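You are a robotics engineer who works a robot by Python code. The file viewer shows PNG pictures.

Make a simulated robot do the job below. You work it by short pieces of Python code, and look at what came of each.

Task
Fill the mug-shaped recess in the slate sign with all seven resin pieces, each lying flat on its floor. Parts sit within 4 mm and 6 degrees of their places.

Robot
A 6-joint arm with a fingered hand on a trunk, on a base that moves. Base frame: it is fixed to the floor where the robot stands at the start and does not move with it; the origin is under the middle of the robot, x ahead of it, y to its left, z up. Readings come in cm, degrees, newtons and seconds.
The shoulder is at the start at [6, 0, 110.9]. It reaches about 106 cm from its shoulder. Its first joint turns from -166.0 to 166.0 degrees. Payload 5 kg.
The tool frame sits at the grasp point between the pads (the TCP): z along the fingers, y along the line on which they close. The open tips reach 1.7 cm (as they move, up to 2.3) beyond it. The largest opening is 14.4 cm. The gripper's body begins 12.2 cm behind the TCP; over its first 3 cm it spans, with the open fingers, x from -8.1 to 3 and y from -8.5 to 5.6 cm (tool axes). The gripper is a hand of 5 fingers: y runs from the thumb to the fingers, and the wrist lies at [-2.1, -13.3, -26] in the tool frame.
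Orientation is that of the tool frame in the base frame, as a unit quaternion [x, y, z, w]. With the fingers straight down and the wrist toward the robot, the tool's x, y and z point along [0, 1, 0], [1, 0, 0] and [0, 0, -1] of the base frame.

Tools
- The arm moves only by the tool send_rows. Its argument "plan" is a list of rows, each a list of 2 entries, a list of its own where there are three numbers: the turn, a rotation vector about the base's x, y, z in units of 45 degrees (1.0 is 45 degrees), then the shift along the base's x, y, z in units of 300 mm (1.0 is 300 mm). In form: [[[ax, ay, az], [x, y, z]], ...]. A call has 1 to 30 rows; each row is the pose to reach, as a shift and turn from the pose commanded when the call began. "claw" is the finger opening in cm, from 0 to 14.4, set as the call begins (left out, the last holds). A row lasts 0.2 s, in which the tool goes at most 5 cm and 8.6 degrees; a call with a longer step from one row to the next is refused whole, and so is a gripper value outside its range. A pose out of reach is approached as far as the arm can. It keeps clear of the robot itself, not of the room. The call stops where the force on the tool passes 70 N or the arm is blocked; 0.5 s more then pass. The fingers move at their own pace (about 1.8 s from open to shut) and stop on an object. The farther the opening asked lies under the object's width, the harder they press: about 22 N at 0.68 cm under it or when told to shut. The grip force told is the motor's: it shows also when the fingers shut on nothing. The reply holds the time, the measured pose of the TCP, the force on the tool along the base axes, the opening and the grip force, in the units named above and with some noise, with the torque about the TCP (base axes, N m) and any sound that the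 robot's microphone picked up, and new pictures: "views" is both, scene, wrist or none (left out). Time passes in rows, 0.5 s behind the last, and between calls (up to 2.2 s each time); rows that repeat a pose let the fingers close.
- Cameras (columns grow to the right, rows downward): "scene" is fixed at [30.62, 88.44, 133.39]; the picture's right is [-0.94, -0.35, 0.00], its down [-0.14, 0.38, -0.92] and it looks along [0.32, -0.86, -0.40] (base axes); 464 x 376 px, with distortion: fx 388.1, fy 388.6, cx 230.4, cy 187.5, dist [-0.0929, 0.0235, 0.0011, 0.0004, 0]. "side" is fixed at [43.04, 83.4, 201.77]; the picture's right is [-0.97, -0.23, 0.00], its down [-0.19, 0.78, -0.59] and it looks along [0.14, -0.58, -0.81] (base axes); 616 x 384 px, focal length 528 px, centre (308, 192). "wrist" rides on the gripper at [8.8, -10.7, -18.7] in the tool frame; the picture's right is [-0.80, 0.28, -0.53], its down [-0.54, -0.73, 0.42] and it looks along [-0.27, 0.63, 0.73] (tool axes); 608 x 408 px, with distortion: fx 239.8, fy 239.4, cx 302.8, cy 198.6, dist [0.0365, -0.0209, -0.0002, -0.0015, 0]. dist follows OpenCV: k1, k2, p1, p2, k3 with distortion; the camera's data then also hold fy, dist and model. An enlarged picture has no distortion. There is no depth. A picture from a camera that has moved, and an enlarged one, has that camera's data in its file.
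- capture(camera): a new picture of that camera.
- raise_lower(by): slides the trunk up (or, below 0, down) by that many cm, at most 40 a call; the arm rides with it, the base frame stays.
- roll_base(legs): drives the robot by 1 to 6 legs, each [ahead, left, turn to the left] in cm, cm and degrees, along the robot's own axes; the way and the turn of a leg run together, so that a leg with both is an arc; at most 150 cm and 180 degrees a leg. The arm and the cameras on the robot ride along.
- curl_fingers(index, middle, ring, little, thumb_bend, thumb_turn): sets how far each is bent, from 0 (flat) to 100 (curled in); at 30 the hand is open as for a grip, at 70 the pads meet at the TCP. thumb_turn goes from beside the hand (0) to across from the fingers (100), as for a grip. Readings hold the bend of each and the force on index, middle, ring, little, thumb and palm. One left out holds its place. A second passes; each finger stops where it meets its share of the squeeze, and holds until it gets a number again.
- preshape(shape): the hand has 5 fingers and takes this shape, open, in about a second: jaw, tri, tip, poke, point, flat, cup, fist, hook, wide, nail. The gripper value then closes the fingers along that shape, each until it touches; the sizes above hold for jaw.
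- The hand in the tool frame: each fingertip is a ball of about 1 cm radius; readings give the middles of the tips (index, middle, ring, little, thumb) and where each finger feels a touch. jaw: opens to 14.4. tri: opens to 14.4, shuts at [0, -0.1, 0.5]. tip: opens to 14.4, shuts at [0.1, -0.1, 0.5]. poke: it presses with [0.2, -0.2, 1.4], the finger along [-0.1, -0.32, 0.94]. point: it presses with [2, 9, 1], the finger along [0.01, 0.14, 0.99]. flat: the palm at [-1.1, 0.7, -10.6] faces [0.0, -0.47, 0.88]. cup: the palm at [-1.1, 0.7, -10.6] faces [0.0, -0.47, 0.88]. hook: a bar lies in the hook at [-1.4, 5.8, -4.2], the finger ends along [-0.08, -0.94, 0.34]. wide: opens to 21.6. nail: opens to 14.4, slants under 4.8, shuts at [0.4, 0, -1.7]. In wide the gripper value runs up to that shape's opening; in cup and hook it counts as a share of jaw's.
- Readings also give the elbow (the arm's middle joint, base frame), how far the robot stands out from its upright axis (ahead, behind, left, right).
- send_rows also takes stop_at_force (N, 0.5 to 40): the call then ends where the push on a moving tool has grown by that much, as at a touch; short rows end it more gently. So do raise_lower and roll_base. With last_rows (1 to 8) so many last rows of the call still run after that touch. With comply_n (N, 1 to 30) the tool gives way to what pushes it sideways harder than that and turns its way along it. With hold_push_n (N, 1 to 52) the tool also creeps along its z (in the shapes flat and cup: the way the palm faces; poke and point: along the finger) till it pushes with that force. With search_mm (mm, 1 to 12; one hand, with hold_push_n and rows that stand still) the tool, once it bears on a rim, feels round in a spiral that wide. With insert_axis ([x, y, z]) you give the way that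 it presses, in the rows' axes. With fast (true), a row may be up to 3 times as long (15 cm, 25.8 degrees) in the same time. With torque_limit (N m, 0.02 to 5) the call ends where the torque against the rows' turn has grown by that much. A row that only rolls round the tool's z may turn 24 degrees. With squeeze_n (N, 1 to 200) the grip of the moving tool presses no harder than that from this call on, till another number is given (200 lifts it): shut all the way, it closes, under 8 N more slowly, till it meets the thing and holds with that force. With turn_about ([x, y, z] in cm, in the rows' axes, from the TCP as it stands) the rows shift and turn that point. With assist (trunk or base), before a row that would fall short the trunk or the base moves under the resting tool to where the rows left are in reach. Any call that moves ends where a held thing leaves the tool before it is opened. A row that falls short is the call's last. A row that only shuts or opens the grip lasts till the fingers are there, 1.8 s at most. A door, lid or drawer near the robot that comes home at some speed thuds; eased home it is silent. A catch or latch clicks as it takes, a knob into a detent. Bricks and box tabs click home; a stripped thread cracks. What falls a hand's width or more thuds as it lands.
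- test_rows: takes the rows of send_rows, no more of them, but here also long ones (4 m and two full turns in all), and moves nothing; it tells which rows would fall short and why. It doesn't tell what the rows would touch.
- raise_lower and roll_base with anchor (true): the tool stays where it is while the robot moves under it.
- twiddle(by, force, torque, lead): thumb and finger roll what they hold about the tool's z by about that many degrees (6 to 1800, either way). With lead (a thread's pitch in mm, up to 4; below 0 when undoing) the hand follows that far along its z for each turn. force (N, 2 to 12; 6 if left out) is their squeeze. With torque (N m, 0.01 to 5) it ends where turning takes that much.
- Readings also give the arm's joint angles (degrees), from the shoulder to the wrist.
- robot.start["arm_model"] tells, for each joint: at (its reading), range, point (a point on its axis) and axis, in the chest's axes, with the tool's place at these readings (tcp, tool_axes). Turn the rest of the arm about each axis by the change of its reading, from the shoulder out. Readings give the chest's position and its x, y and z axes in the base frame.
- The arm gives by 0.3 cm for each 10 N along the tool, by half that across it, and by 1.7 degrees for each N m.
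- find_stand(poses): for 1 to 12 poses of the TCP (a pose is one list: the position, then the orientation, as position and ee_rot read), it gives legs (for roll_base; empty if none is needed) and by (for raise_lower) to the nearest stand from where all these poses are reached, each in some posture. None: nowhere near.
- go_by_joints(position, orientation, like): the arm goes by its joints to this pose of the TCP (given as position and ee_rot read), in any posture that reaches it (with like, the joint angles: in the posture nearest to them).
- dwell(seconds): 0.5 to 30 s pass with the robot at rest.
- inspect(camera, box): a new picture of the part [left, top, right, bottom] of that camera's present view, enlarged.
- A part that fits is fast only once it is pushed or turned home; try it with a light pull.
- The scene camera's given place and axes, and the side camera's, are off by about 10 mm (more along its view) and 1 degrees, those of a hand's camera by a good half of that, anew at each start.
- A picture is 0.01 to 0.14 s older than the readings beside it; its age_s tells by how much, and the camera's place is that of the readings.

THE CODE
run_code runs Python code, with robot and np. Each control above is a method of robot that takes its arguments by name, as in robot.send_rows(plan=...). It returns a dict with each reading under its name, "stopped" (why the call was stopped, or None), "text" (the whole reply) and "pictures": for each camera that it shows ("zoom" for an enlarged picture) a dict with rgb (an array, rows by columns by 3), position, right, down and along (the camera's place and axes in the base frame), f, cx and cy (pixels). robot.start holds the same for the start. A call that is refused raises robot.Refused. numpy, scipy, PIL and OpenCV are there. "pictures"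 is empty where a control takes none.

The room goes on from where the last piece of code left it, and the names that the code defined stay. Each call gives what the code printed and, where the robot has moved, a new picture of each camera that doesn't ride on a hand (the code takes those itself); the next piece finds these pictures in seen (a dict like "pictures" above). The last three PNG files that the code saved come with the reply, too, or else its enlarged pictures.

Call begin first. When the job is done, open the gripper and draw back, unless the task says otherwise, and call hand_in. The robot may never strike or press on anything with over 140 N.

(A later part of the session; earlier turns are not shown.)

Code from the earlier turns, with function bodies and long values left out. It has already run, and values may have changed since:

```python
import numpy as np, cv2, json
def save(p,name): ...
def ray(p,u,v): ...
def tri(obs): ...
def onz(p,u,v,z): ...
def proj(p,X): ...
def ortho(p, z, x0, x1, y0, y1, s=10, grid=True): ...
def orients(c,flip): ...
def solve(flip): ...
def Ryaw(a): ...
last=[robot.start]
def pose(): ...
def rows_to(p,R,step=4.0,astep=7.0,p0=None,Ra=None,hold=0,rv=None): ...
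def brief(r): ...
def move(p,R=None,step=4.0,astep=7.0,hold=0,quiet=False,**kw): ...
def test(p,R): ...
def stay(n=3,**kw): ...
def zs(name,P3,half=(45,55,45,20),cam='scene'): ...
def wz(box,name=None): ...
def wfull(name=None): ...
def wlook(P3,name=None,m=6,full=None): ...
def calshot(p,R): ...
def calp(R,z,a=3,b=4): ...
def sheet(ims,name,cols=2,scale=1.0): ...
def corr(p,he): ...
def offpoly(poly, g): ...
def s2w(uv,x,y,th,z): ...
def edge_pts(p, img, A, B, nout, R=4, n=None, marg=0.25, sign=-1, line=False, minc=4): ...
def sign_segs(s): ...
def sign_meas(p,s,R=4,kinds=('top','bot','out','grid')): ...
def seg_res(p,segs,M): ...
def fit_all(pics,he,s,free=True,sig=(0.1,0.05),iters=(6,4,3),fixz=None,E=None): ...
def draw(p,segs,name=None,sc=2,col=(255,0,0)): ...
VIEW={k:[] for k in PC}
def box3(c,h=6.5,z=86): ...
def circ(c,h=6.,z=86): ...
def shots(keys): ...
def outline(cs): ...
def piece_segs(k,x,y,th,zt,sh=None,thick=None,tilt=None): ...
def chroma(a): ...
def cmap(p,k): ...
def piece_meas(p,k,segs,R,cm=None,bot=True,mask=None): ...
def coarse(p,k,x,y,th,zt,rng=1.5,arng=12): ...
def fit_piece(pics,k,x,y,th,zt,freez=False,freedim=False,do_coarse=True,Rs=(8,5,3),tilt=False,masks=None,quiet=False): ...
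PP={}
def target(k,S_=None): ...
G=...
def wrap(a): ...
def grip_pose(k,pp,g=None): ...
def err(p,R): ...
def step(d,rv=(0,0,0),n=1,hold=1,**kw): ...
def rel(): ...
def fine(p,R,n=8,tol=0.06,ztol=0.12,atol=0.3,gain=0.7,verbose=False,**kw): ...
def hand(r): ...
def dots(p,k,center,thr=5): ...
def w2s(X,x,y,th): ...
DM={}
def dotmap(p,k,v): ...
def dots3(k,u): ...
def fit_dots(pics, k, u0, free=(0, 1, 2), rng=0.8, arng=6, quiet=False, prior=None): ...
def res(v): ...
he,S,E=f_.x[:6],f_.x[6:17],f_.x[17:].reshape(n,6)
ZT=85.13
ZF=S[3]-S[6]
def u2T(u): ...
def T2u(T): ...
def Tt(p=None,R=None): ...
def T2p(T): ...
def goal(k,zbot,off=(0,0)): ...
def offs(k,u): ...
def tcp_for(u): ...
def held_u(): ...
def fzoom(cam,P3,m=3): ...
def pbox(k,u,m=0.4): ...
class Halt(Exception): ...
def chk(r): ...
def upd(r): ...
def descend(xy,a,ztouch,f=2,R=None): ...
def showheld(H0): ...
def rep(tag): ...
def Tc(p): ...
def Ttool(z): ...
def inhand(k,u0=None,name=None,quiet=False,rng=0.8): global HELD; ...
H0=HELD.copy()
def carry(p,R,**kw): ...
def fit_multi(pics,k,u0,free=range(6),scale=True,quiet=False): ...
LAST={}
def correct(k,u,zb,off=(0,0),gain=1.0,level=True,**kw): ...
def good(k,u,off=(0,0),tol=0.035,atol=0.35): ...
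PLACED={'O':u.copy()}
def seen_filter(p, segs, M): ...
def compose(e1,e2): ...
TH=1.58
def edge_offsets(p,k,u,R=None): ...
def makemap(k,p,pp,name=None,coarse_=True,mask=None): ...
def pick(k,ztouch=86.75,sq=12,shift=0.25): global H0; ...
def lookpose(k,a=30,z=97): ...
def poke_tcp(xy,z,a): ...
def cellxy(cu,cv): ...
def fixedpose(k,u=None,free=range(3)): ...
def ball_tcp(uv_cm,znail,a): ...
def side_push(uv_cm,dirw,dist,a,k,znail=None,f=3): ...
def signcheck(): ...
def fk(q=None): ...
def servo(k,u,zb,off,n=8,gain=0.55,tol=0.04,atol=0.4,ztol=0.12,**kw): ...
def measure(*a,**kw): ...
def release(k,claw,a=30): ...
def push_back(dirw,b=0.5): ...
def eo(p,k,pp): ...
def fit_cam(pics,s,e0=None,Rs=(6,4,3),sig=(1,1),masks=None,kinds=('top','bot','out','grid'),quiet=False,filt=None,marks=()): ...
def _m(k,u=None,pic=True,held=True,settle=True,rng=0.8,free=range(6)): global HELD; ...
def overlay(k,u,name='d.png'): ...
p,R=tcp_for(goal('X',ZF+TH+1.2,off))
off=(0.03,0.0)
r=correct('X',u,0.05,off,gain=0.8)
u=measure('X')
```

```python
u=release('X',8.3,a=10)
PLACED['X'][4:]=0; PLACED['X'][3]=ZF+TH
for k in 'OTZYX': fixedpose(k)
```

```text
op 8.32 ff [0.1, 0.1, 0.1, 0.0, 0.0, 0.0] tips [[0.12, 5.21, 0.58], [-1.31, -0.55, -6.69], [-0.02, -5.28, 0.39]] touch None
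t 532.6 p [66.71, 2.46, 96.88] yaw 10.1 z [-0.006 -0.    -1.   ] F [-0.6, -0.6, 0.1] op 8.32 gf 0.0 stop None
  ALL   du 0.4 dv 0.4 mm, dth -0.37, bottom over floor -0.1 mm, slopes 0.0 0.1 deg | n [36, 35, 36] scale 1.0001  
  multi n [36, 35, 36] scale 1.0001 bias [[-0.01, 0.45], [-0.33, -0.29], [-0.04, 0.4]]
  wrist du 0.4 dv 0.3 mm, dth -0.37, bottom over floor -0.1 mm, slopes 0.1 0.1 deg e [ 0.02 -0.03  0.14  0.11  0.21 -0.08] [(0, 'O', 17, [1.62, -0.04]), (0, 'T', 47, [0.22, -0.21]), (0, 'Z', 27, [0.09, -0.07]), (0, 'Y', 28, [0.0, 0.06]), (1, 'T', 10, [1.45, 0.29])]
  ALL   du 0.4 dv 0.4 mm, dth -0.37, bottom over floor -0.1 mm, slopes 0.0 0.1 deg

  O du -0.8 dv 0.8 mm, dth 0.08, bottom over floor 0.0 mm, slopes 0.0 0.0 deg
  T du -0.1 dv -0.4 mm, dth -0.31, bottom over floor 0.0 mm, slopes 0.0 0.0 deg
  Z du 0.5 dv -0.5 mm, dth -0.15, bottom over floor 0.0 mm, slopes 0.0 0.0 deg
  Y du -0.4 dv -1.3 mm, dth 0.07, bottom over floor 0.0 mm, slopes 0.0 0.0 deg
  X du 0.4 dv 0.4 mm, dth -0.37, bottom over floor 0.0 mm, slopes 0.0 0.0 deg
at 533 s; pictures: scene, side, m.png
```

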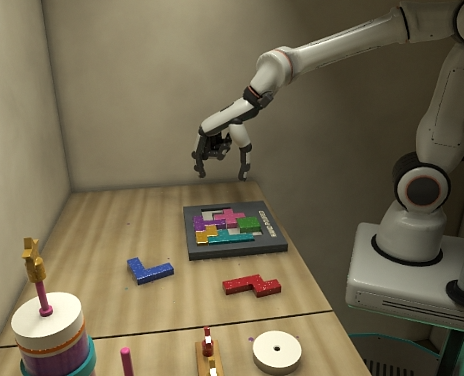

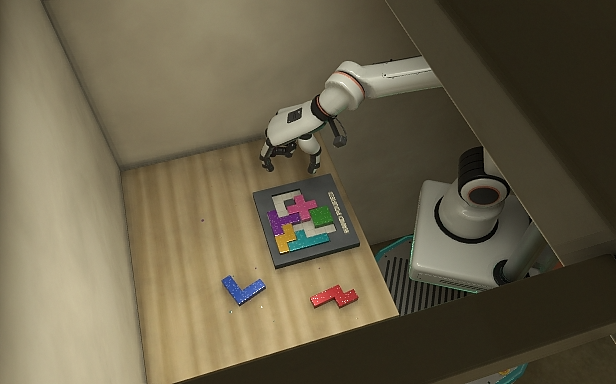

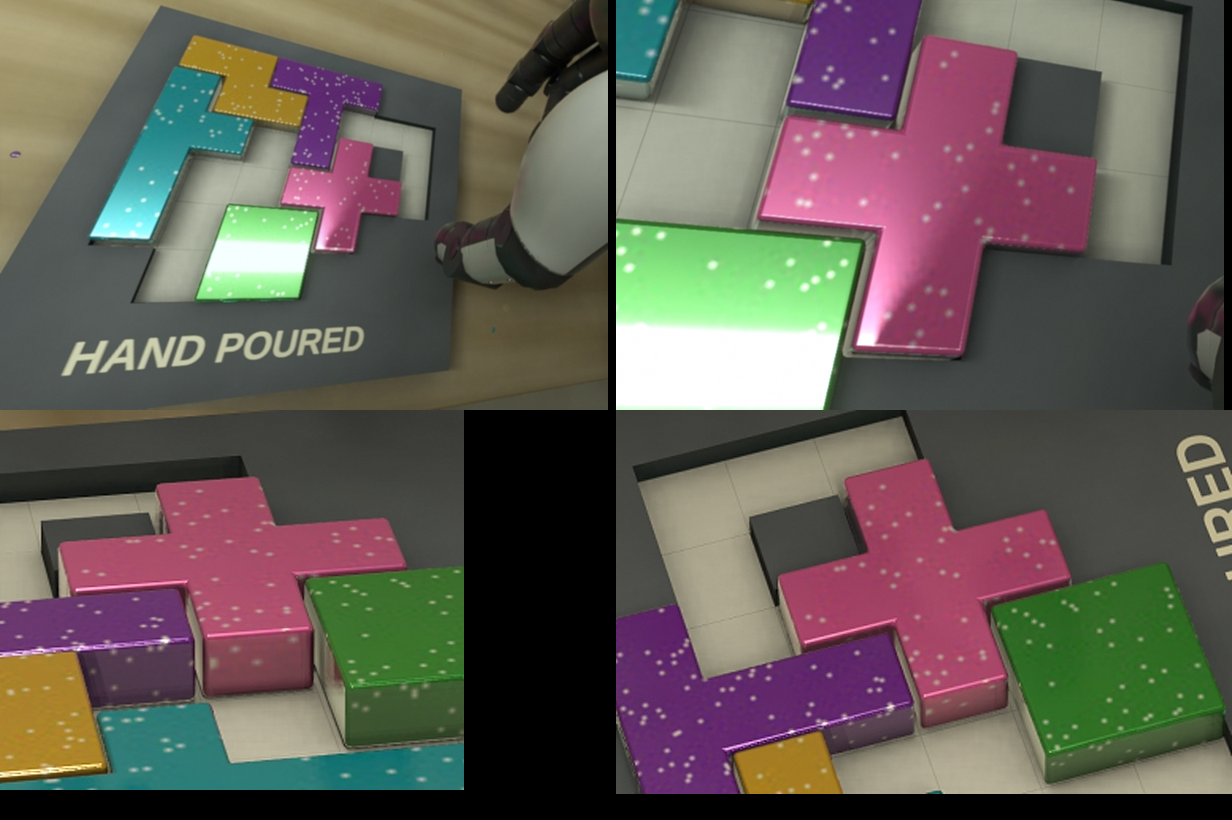

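```python
signcheck()
upd(robot.preshape(shape='tri')); stay(4,claw=9)
G['V']=((6.5,2.52),0,1,'tri')
xy,a=grip_pose('V',PP['V']); print(xy,a)
R=Ryaw(a); M=R.as_matrix()
p=np.r_[PP['V'][:2],ZT+11]-5*M[:,0]+2*M[:,1]
move(p,R,hold=2); upd(robot.dwell(seconds=0.5))
zv=corr(wlook(pbox('V',np.r_[PP['V'],ZT+TH],0.6),full=corr(wfull(),he),m=3),he)
eo(zv,'V',PP['V'])
v,im=makemap('V',zv,PP['V'],'a.png'); PP['V']=v[:3]; eo(zv,'V',PP['V']); eo(corr(VIEW['V'][0],he),'V',PP['V']); eo(corr(VIEW['V'][1],he),'V',PP['V'])
```

```text
sign shift by scene [ 0.1  -0.01  0.05] n 203 med 0.38
sign shift by side [ 0.24 -0.1  -0.06] n 229 med 0.49
[73.0580227  32.95323831] 50.30601741553875
t 538.9 p [76.18, 30.82, 96.0] yaw 50.4 z [ 0.006 -0.    -1.   ] F [0.5, 0.7, 0.7] op 8.93 gf 0.0 stop None
V dots [71.084 32.696 50.39  86.674  0.     0.   ] n [50] of 52 med 0.04
[(0, -1, 0.0, -0.19), (1, 0, -0.42, -0.15), (0, 1, -0.27, 0.11), (-1, 0, 0.33, -0.12), (0, 1, -0.09, -0.07), (-1, 0, 0.15, 0.08)]
V [71.102 32.707 50.29  86.485  0.085  1.58   0.     0.   ] n 67 med 0.32
V 62 dots
V dots [71.102 32.707 50.29  86.615  0.     0.   ] n [62] of 62 med 0.00
[(0, -1, 0.0, -0.14), (1, 0, -0.42, -0.08), (0, 1, -0.27, 0.17), (-1, 0, 0.33, -0.15), (0, 1, -0.09, -0.05), (-1, 0, 0.15, 0.22)]
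V dots [71.261 32.445 50.201 86.427  0.     0.   ] n [54] of 62 med 0.04
[(0, -1, 0.43, 0.09), (1, 0, -0.41, -0.05), (0, 1, -0.66, 0.24), (-1, 0, 0.34, -0.21), (0, 1, -0.5, -0.01), (-1, 0, 0.18, 0.14)]
V dots [71.037 32.677 50.368 86.471  0.     0.   ] n [36] of 62 med 0.06
[(0, -1, -0.04, -0.02), (1, 0, -0.04, -0.07), (0, 1, -0.19, 0.12), (-1, 0, -0.04, -0.25), (0, 1, -0.03, -0.09)]
at 539 s; pictures: scene, side, a.png
```

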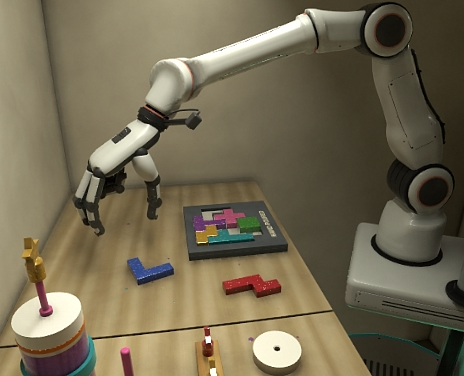

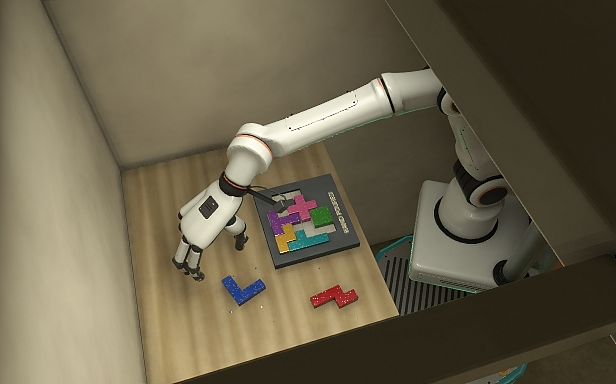

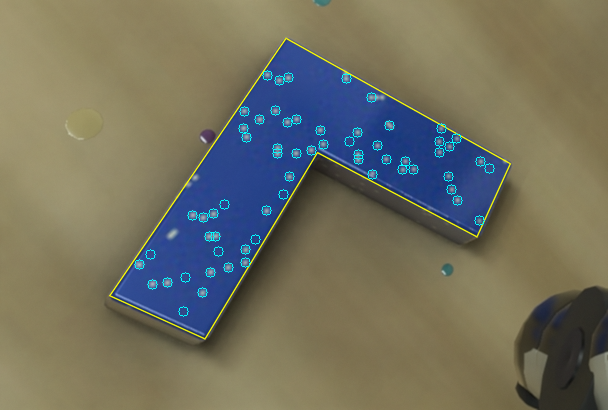

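```python
dots.__defaults__=(6,); makemap('V',zv,PP['V']); dots.__defaults__=(3,)
xy,a=grip_pose('V',PP['V'])
move([*xy,ZT+8],Ryaw(a),hold=4,claw=4.0)
u=pick('V',shift=0.15)
zs('c.png',[*u[:2],ZT+2],half=(30,30,30,18));
```

```text
V [71.102 32.707 50.29  86.485  0.085  1.58   0.     0.   ] n 67 med 0.32
V 53 dots
t 540.9 p [73.17, 33.09, 93.32] yaw 50.4 z [-0.003 -0.001 -1.   ] F [0.1, -0.5, -0.8] op 4.16 gf 0.0 stop None
t 541.7 p [73.06, 33.3, 89.47] yaw 50.4 z [-0.003 -0.001 -1.   ] F [-0.4, -1.0, -0.2] op 4.02 gf 0.1 stop None
fine 0 [-0.025  0.025 -0.12 ] [ 0.07 -0.15 -0.09]
t 545.3 p [73.0, 33.33, 86.65] yaw 50.4 z [-0.004 -0.001 -1.   ] F [-0.2, -0.6, 0.2] op 4.06 gf 0.1 stop stopped in row 10: the force on the tool changed by as much as was asked; the commanded pose now lies on the row's line, as far along as the tool got
  op 4.06 ff [0.1, 0.0, 0.0, 0.0, 0.5, 0.0] tips [[1.19, 2.94, 0.52], [-1.22, 3.0, 0.52], [-0.06, -3.11, 0.31]] touch [None, None, None, None, [0.46, -3.62, 1.79]]
t 547.4 p [73.0, 33.32, 86.65] yaw 50.4 z [-0.005 -0.002 -1.   ] F [-0.1, 0.5, 1.7] op 2.08 gf 11.5 stop None
  op 2.08 ff [5.2, 5.3, 0.0, 0.1, 11.5, 0.0] tips [[1.29, 1.98, 0.66], [-1.24, 1.89, 0.38], [0.03, -2.3, 0.48]] touch [[1.28, 1.05, 0.57], [-1.27, 1.05, 0.56], None, None, [0.14, -1.49, 0.57]]
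V dots [71.166 32.777 50.469 86.652  0.003 -0.001] n [45] of 53 med 0.03
   held [ 1.001 -1.684  0.123] rot [0. 0. 0.] op 2.08 gf 11.5 [5.2, 5.3, 0.0, 0.1, 11.5, 0.0]
V dots [71.047 32.751 50.233 87.342  0.013 -0.006] n [46] of 53 med 0.03
   held [ 1.016 -1.68   0.14 ] rot [-0.09 -0.48  0.26] op 2.08 gf 11.8 [5.3, 5.4, 0.0, 0.0, 10.6, 0.0]
   held [ 1.016 -1.677  0.141] rot [-0.12 -0.49  0.26] op 2.08 gf 12.0 [5.3, 5.3, 0.0, 0.1, 10.6, 0.1]
  op 2.08 ff [5.3, 5.3, 0.0, 0.1, 10.6, 0.1] tips [[1.29, 1.98, 0.66], [-1.24, 1.89, 0.38], [0.03, -2.3, 0.48]] touch [[1.26, 1.08, 0.63], [-1.29, 1.07, 0.57], None, None, [0.02, -1.39, 0.45]]
at 549 s; pictures: scene, side, a.png, c.png
```

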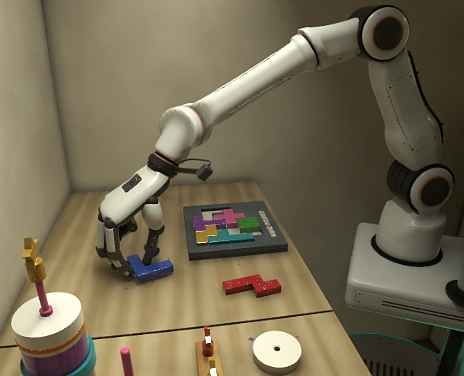

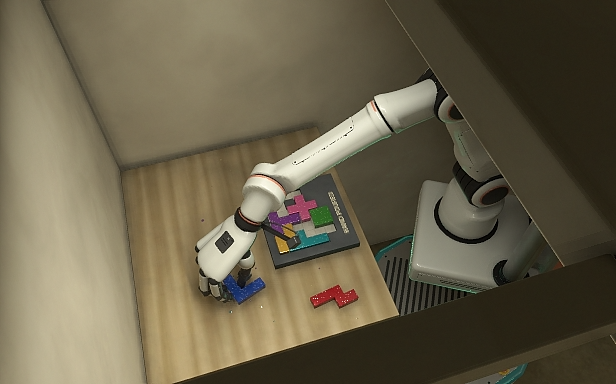

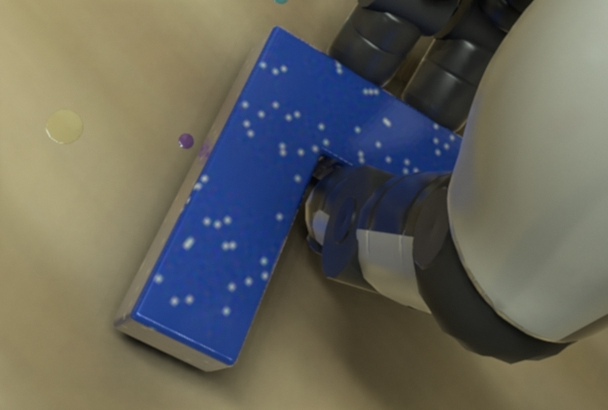

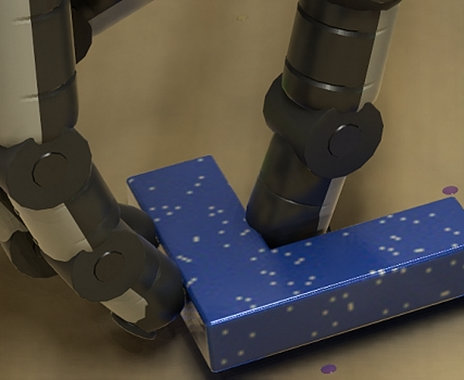

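```python
step([0,0,3.5],n=5)
off=(0.0,0.0)
p,R=tcp_for(goal('V',ZF+TH+1.3,off))
carry([74,22,p[2]],Ryaw(-5)); hand(last[0]); inhand('V',quiet=True); showheld(H0)
p,R=tcp_for(goal('V',ZF+TH+1.3,off)); carry(p,R,hold=2); hand(last[0])
u=measure('V'); print(LAST['log'])
u=servo('V',u,1.85,off,n=2,gain=0.7); u=servo('V',u,1.85,off,tol=0.05); print(LAST['log'])
overlay('V',u)
```

```text
t 555.1 p [74.09, 22.01, 91.24] yaw -5.1 z [ 0.009  0.002 -1.   ] F [0.2, -0.4, -0.9] op 1.97 gf 11.9 stop None
  op 1.97 ff [5.6, 4.7, 0.0, 0.1, 10.4, 0.0] tips [[1.19, 1.89, 0.6], [-1.16, 1.91, 0.54], [0.03, -2.3, 0.48]] touch [[1.26, 1.16, 0.58], [-1.2, 1.07, 0.54], None, None, [0.04, -1.35, 0.33]]
   held [ 1.012 -1.673  0.156] rot [ 0.53 -0.99  0.4 ] op 1.97 gf 11.9 [5.6, 4.7, 0.0, 0.1, 10.4, 0.0]
t 560.0 p [67.81, 4.44, 91.06] yaw -59.2 z [ 0.016  0.    -1.   ] F [0.5, 0.1, -0.3] op 2.03 gf 11.7 stop None
  op 2.03 ff [6.1, 5.2, 0.0, 0.0, 11.3, 0.0] tips [[1.17, 1.79, 0.46], [-1.16, 1.91, 0.54], [0.03, -2.3, 0.48]] touch [[1.22, 1.11, 0.46], [-1.22, 1.11, 0.44], None, None, [0.02, -1.32, 0.4]]
  ALL   du -1.1 dv -1.3 mm, dth 1.38, bottom over floor 29.1 mm, slopes 0.7 0.1 deg | n [39, 20, 29] scale 0.9937  
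  multi n [39, 20, 29] scale 0.9937 bias [[0.56, -0.1], [-0.31, -0.0], [-0.18, 0.77]]
  wrist du -0.3 dv -0.9 mm, dth 1.35, bottom over floor 27.5 mm, slopes 0.6 -0.5 deg e [ 0.27  0.52 -0.24 -0.22  0.12  0.1 ] [(0, 'O', 33, [-0.24, 0.05]), (0, 'T', 32, [0.07, 0.03]), (0, 'Z', 11, [-0.31, 0.35]), (0, 'Y', 6, [-0.09, 0.73]), (0, 'X', 31, [-0.07, -0.19]), (1, 'T', 20, [0.16, 0.1]), (1, 'X', 16, [-0.17, -0.19])]
  ALL   du -1.1 dv -1.3 mm, dth 1.38, bottom over floor 29.1 mm, slopes 0.7 0.1 deg

move [-0.7 -1.1 -7.4] [-0.07  0.5  -0.96] F [0.5, 0.6, -0.3] ff [6.1, 5.2, 0.1, 0.0, 11.4, 0.0] 
  ALL   du -1.6 dv 0.4 mm, dth -0.78, bottom over floor 21.4 mm, slopes 0.0 0.2 deg | n [37, 20, 30] scale 0.9941  
move [ 1.  -0.8 -2. ] [-0.17  0.02  0.55] F [0.1, -0.2, -0.9] ff [5.9, 4.6, 0.1, 0.0, 10.5, 0.1] 
  ALL   du 0.8 dv -0.1 mm, dth -0.70, bottom over floor 19.4 mm, slopes -0.5 0.0 deg | n [38, 20, 30] scale 0.9940  
move [-0.1  0.3 -0.5] [-0.02 -0.28  0.39] F [-0.4, 0.0, -0.9] ff [6.0, 4.7, 0.0, 0.0, 10.6, 0.0] 
  ALL   du 0.1 dv -0.1 mm, dth -0.18, bottom over floor 18.8 mm, slopes 0.0 -0.0 deg | n [39, 15, 29] scale 0.9919  
  multi n [39, 15, 29] scale 0.9919 bias [[0.34, -0.06], [-0.16, 0.03], [-0.2, 0.45]]
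  wrist du 1.1 dv 0.5 mm, dth -0.19, bottom over floor 16.8 mm, slopes -0.1 -0.5 deg e [ 0.2   0.61 -0.23 -0.11  0.11  0.18] [(0, 'O', 29, [-0.25, 0.11]), (0, 'T', 32, [0.03, 0.06]), (0, 'Z', 11, [-0.31, 0.49]), (0, 'Y', 6, [-0.06, 1.14]), (0, 'X', 32, [-0.05, -0.21]), (1, 'T', 19, [0.08, 0.01]), (1, 'X', 15, [-0.12, -0.38])]
  ALL   du 0.1 dv -0.1 mm, dth -0.18, bottom over floor 18.8 mm, slopes 0.0 -0.0 deg
at 565 s; pictures: scene, side, m.png, d.png
```

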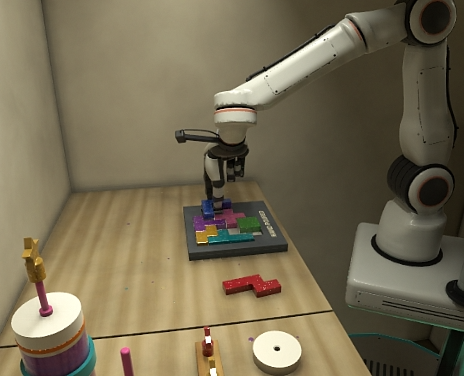

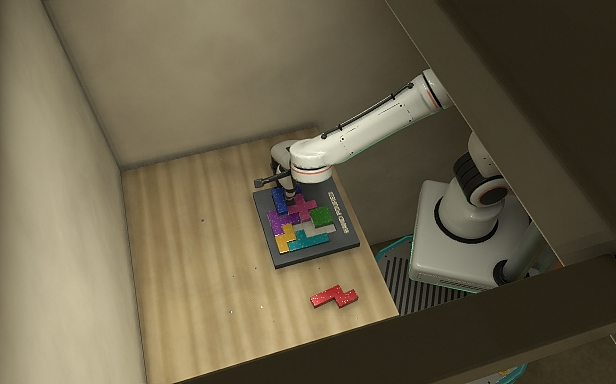

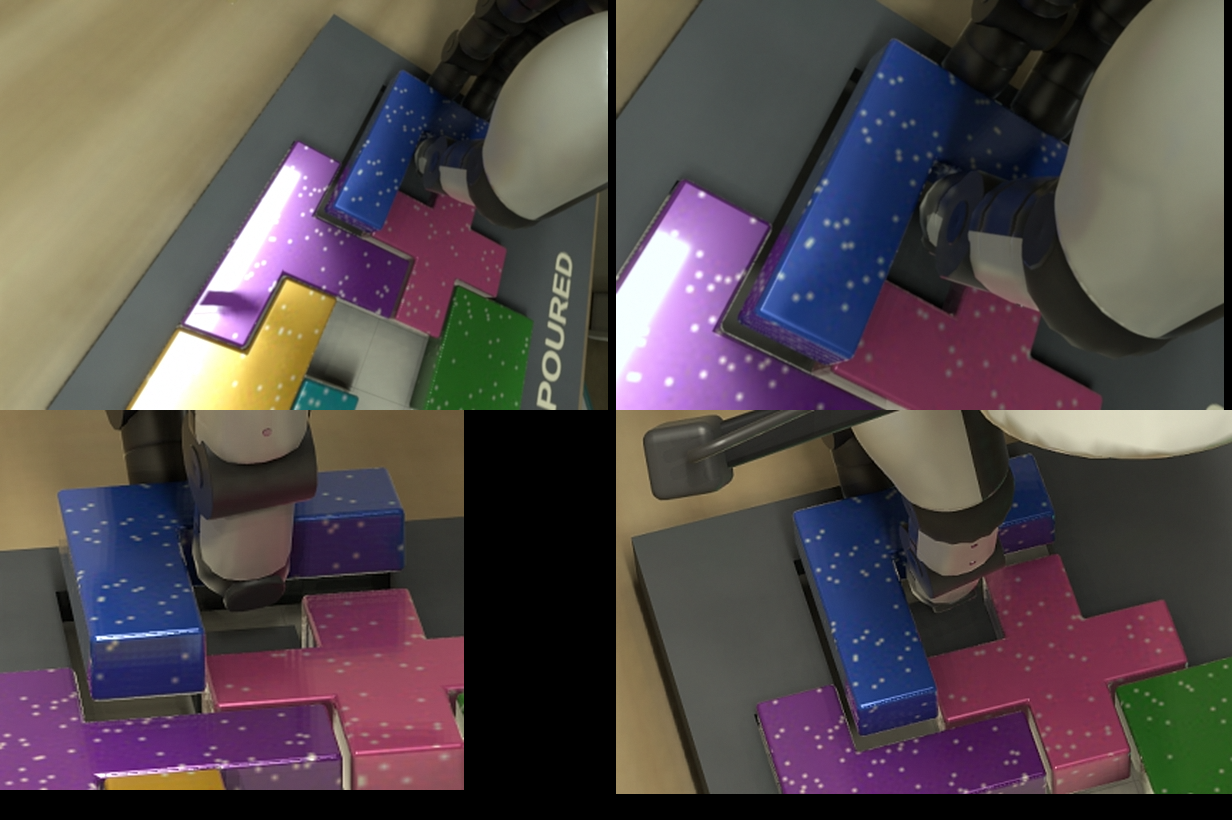

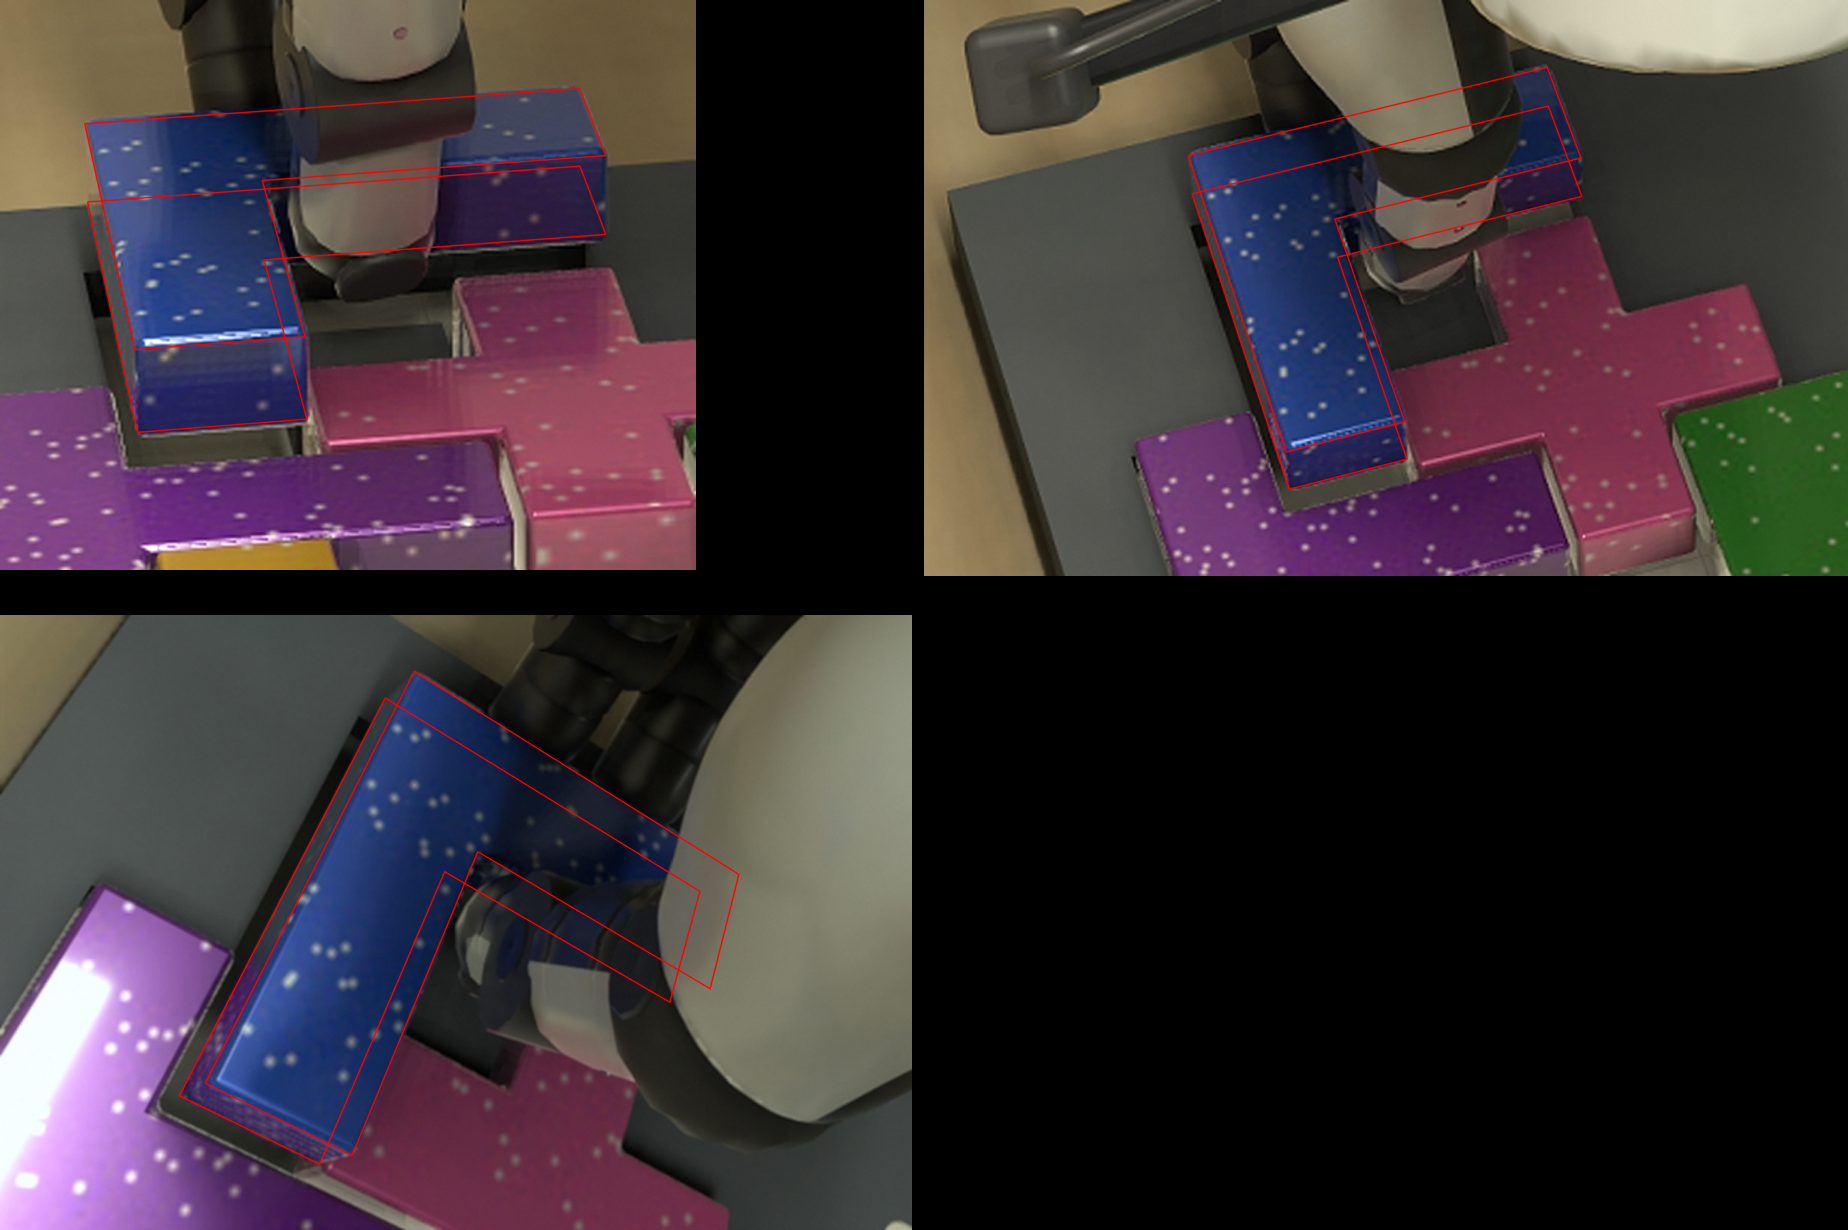

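```python
DM['V']=DM['V']*0.994
r=step([0,0,-0.5],n=5,hold=0,stop_at_force=2.5); print(r['ft_force'],r['stopped']); u=measure('V')
r=correct('V',u,0.85,off,gain=0.8); u=measure('V')
u=servo('V',u,0.82,off,ztol=0.07,tol=0.03,atol=0.3,n=10); hand(last[0]); print(LAST['log'])
```

```text
[-0.2, 0.3, -0.5] None
  ALL   du -0.9 dv -1.0 mm, dth 0.09, bottom over floor 13.4 mm, slopes -0.2 0.1 deg | n [38, 20, 31] scale 0.9998  
move [-0.3 -1.  -3.9] [-0.1  -0.12 -0.07] F [0.0, -1.1, -0.2] ff [5.8, 4.9, 0.0, 0.0, 10.4, 0.0] 
  ALL   du -0.3 dv 0.5 mm, dth 0.07, bottom over floor 10.0 mm, slopes 0.1 -0.3 deg | n [39, 14, 31] scale 0.9945  
move [ 0.3 -0.  -1. ] [ 0.19  0.05 -0.04] F [-0.6, -0.6, 0.5] ff [5.7, 4.8, 0.0, 0.0, 10.5, 0.1] 
  ALL   du 0.3 dv 0.8 mm, dth 0.04, bottom over floor 9.0 mm, slopes -0.0 -0.2 deg | n [38, 16, 31] scale 0.9959  
move [ 0.3  0.4 -0.5] [ 0.12 -0.02 -0.02] F [-0.5, 0.2, 0.8] ff [5.7, 5.0, 0.1, 0.0, 11.3, 0.0] 
  ALL   du -0.3 dv -0.7 mm, dth 0.16, bottom over floor 8.7 mm, slopes 0.1 -0.4 deg | n [39, 14, 30] scale 0.9937  
move [-0.3 -0.3 -0.3] [ 0.21  0.06 -0.09] F [-0.2, -0.5, -0.9] ff [5.8, 5.0, 0.0, 0.0, 10.7, 0.0] 
  ALL   du 1.2 dv 0.8 mm, dth 0.17, bottom over floor 8.8 mm, slopes 0.1 -0.2 deg | n [39, 14, 29] scale 0.9945  
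move [ 0.   0.8 -0.4] [ 0.12  0.06 -0.09] F [1.0, -0.1, -0.1] ff [6.3, 5.1, 0.1, 0.0, 11.1, 0.0] 
  ALL   du 0.7 dv 0.6 mm, dth -0.35, bottom over floor 8.6 mm, slopes -0.1 0.1 deg | n [38, 14, 32] scale 0.9951  
move [ 0.2  0.5 -0.2] [-0.08 -0.07  0.19] F [0.7, 0.3, 0.7] ff [6.9, 5.0, 0.0, 0.0, 11.6, 0.0] 
  ALL   du -0.1 dv -0.2 mm, dth 0.09, bottom over floor 8.7 mm, slopes -0.2 0.1 deg | n [39, 13, 31] scale 0.9933  
  op 2.04 ff [7.1, 5.2, 0.0, 0.0, 11.8, 0.1] tips [[1.15, 1.88, 0.6], [-1.16, 1.91, 0.54], [0.09, -2.32, 0.44]] touch [[1.07, 1.33, 0.81], [-1.18, 1.1, 0.47], None, None, [0.14, -1.46, 0.49]]
  multi n [39, 13, 31] scale 0.9933 bias [[0.05, -0.28], [0.14, -0.36], [0.12, 0.45]]
  wrist du 0.8 dv 0.5 mm, dth 0.11, bottom over floor 6.7 mm, slopes -0.4 -0.3 deg e [ 0.41  0.84 -0.19 -0.29  0.34  0.15] [(0, 'O', 23, [0.06, 0.3]), (0, 'T', 34, [-0.26, -0.08]), (0, 'Z', 9, [-0.66, 0.91]), (0, 'X', 30, [-0.03, -0.28]), (1, 'T', 20, [-0.6, -0.5]), (1, 'X', 15, [0.04, -0.66])]
  ALL   du -0.1 dv -0.2 mm, dth 0.09, bottom over floor 8.7 mm, slopes -0.2 0.1 deg
at 574 s; pictures: scene, side, m.png
```

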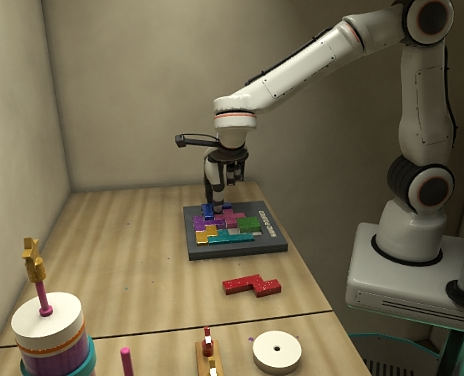

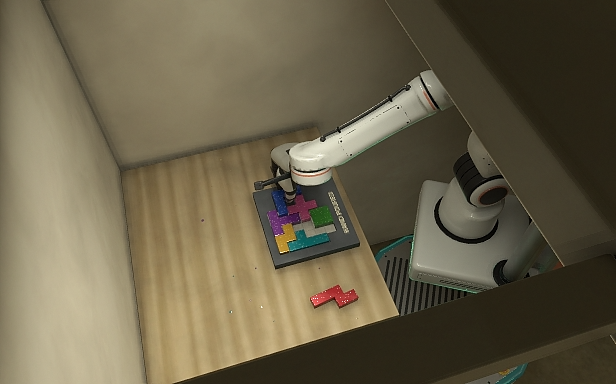

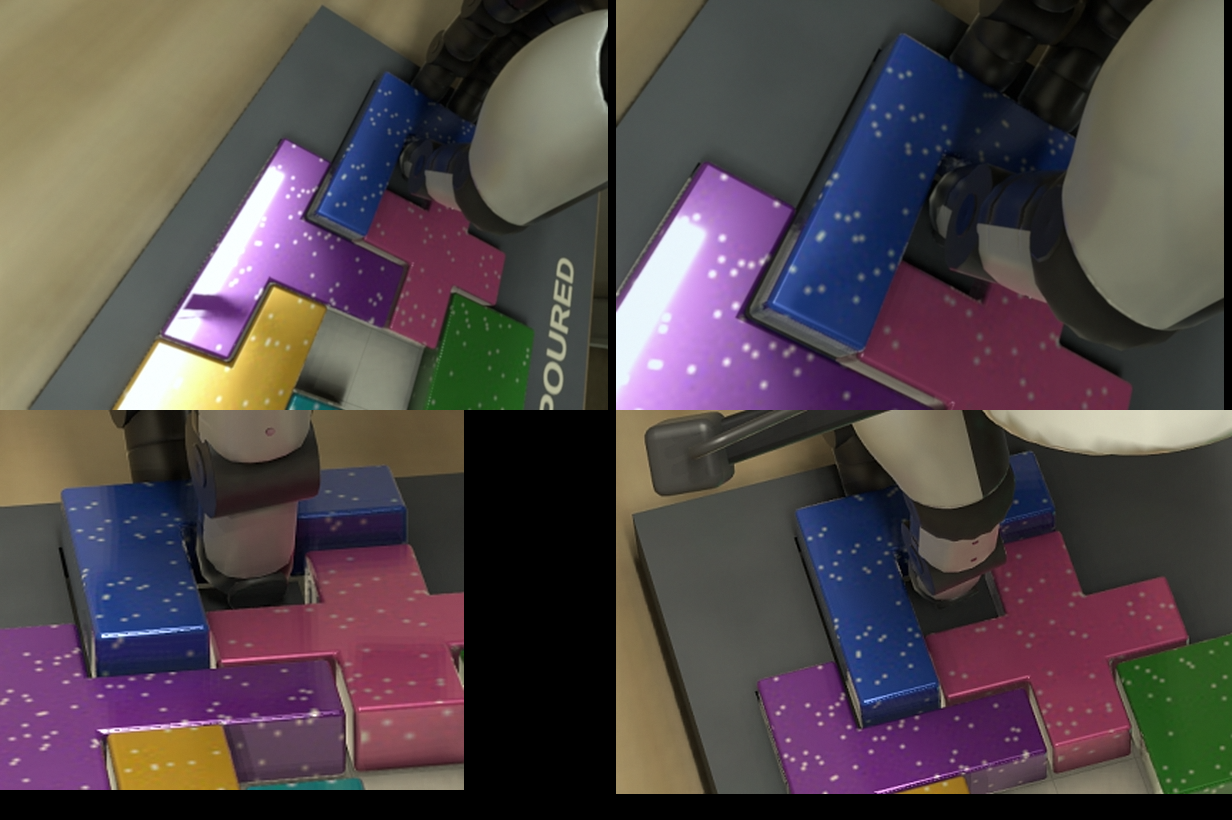

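```python
for k in 'OTZYX': fixedpose(k)
u=measure('V'); print(LAST['log'])
uf=fit_multi([LAST['sc'],LAST['sd']],'V',u,free=range(6)); print('fixed',offs('V',uf))
uf=fit_multi([LAST['sc'],LAST['sd']],'V',u,free=range(4),scale=False); print('fixed',offs('V',uf))
draw(LAST['wide'],[s for s in sign_segs(S) if s[0] in('top','out')],'e.png'); overlay('V',u)
```

```text
O du -0.8 dv 0.8 mm, dth 0.08, bottom over floor 0.0 mm, slopes 0.0 0.0 deg
  T du -0.1 dv -0.5 mm, dth -0.34, bottom over floor 0.0 mm, slopes 0.0 0.0 deg
  Z du 0.5 dv -0.5 mm, dth -0.15, bottom over floor 0.0 mm, slopes 0.0 0.0 deg
  Y du -0.2 dv -1.3 mm, dth 0.06, bottom over floor 0.0 mm, slopes 0.0 0.0 deg
  X du 0.4 dv 0.4 mm, dth -0.35, bottom over floor 0.0 mm, slopes 0.0 0.0 deg
  ALL   du 0.1 dv -0.1 mm, dth 0.08, bottom over floor 8.5 mm, slopes -0.2 0.1 deg | n [39, 15, 31] scale 0.9946  
  multi n [39, 15, 31] scale 0.9946 bias [[0.05, -0.3], [0.01, -0.25], [0.19, 0.49]]
  wrist du 0.9 dv 0.5 mm, dth 0.10, bottom over floor 6.7 mm, slopes -0.4 -0.3 deg e [ 0.4   0.88 -0.2  -0.31  0.34  0.15] [(0, 'O', 23, [0.04, 0.48]), (0, 'T', 31, [-0.31, -0.08]), (0, 'Z', 9, [-0.67, 1.14]), (0, 'X', 31, [0.04, -0.25]), (1, 'T', 19, [-0.73, -0.59]), (1, 'X', 14, [-0.0, -0.57])]
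  ALL   du 0.1 dv -0.1 mm, dth 0.08, bottom over floor 8.5 mm, slopes -0.2 0.1 deg

  multi n [21, 32] scale 1.0011 bias [[0.01, 0.03], [-0.07, 0.01]]
fixed du 0.7 dv 0.0 mm, dth 0.10, bottom over floor 7.8 mm, slopes -0.3 0.7 deg
  multi n [21, 32] scale 1.0000 bias [[0.01, 0.1], [-0.04, -0.09]]
fixed du 0.5 dv -0.0 mm, dth 0.08, bottom over floor 8.2 mm, slopes -0.2 0.1 deg
at 574 s; pictures: scene, side, m.png, e.png, d.png
```

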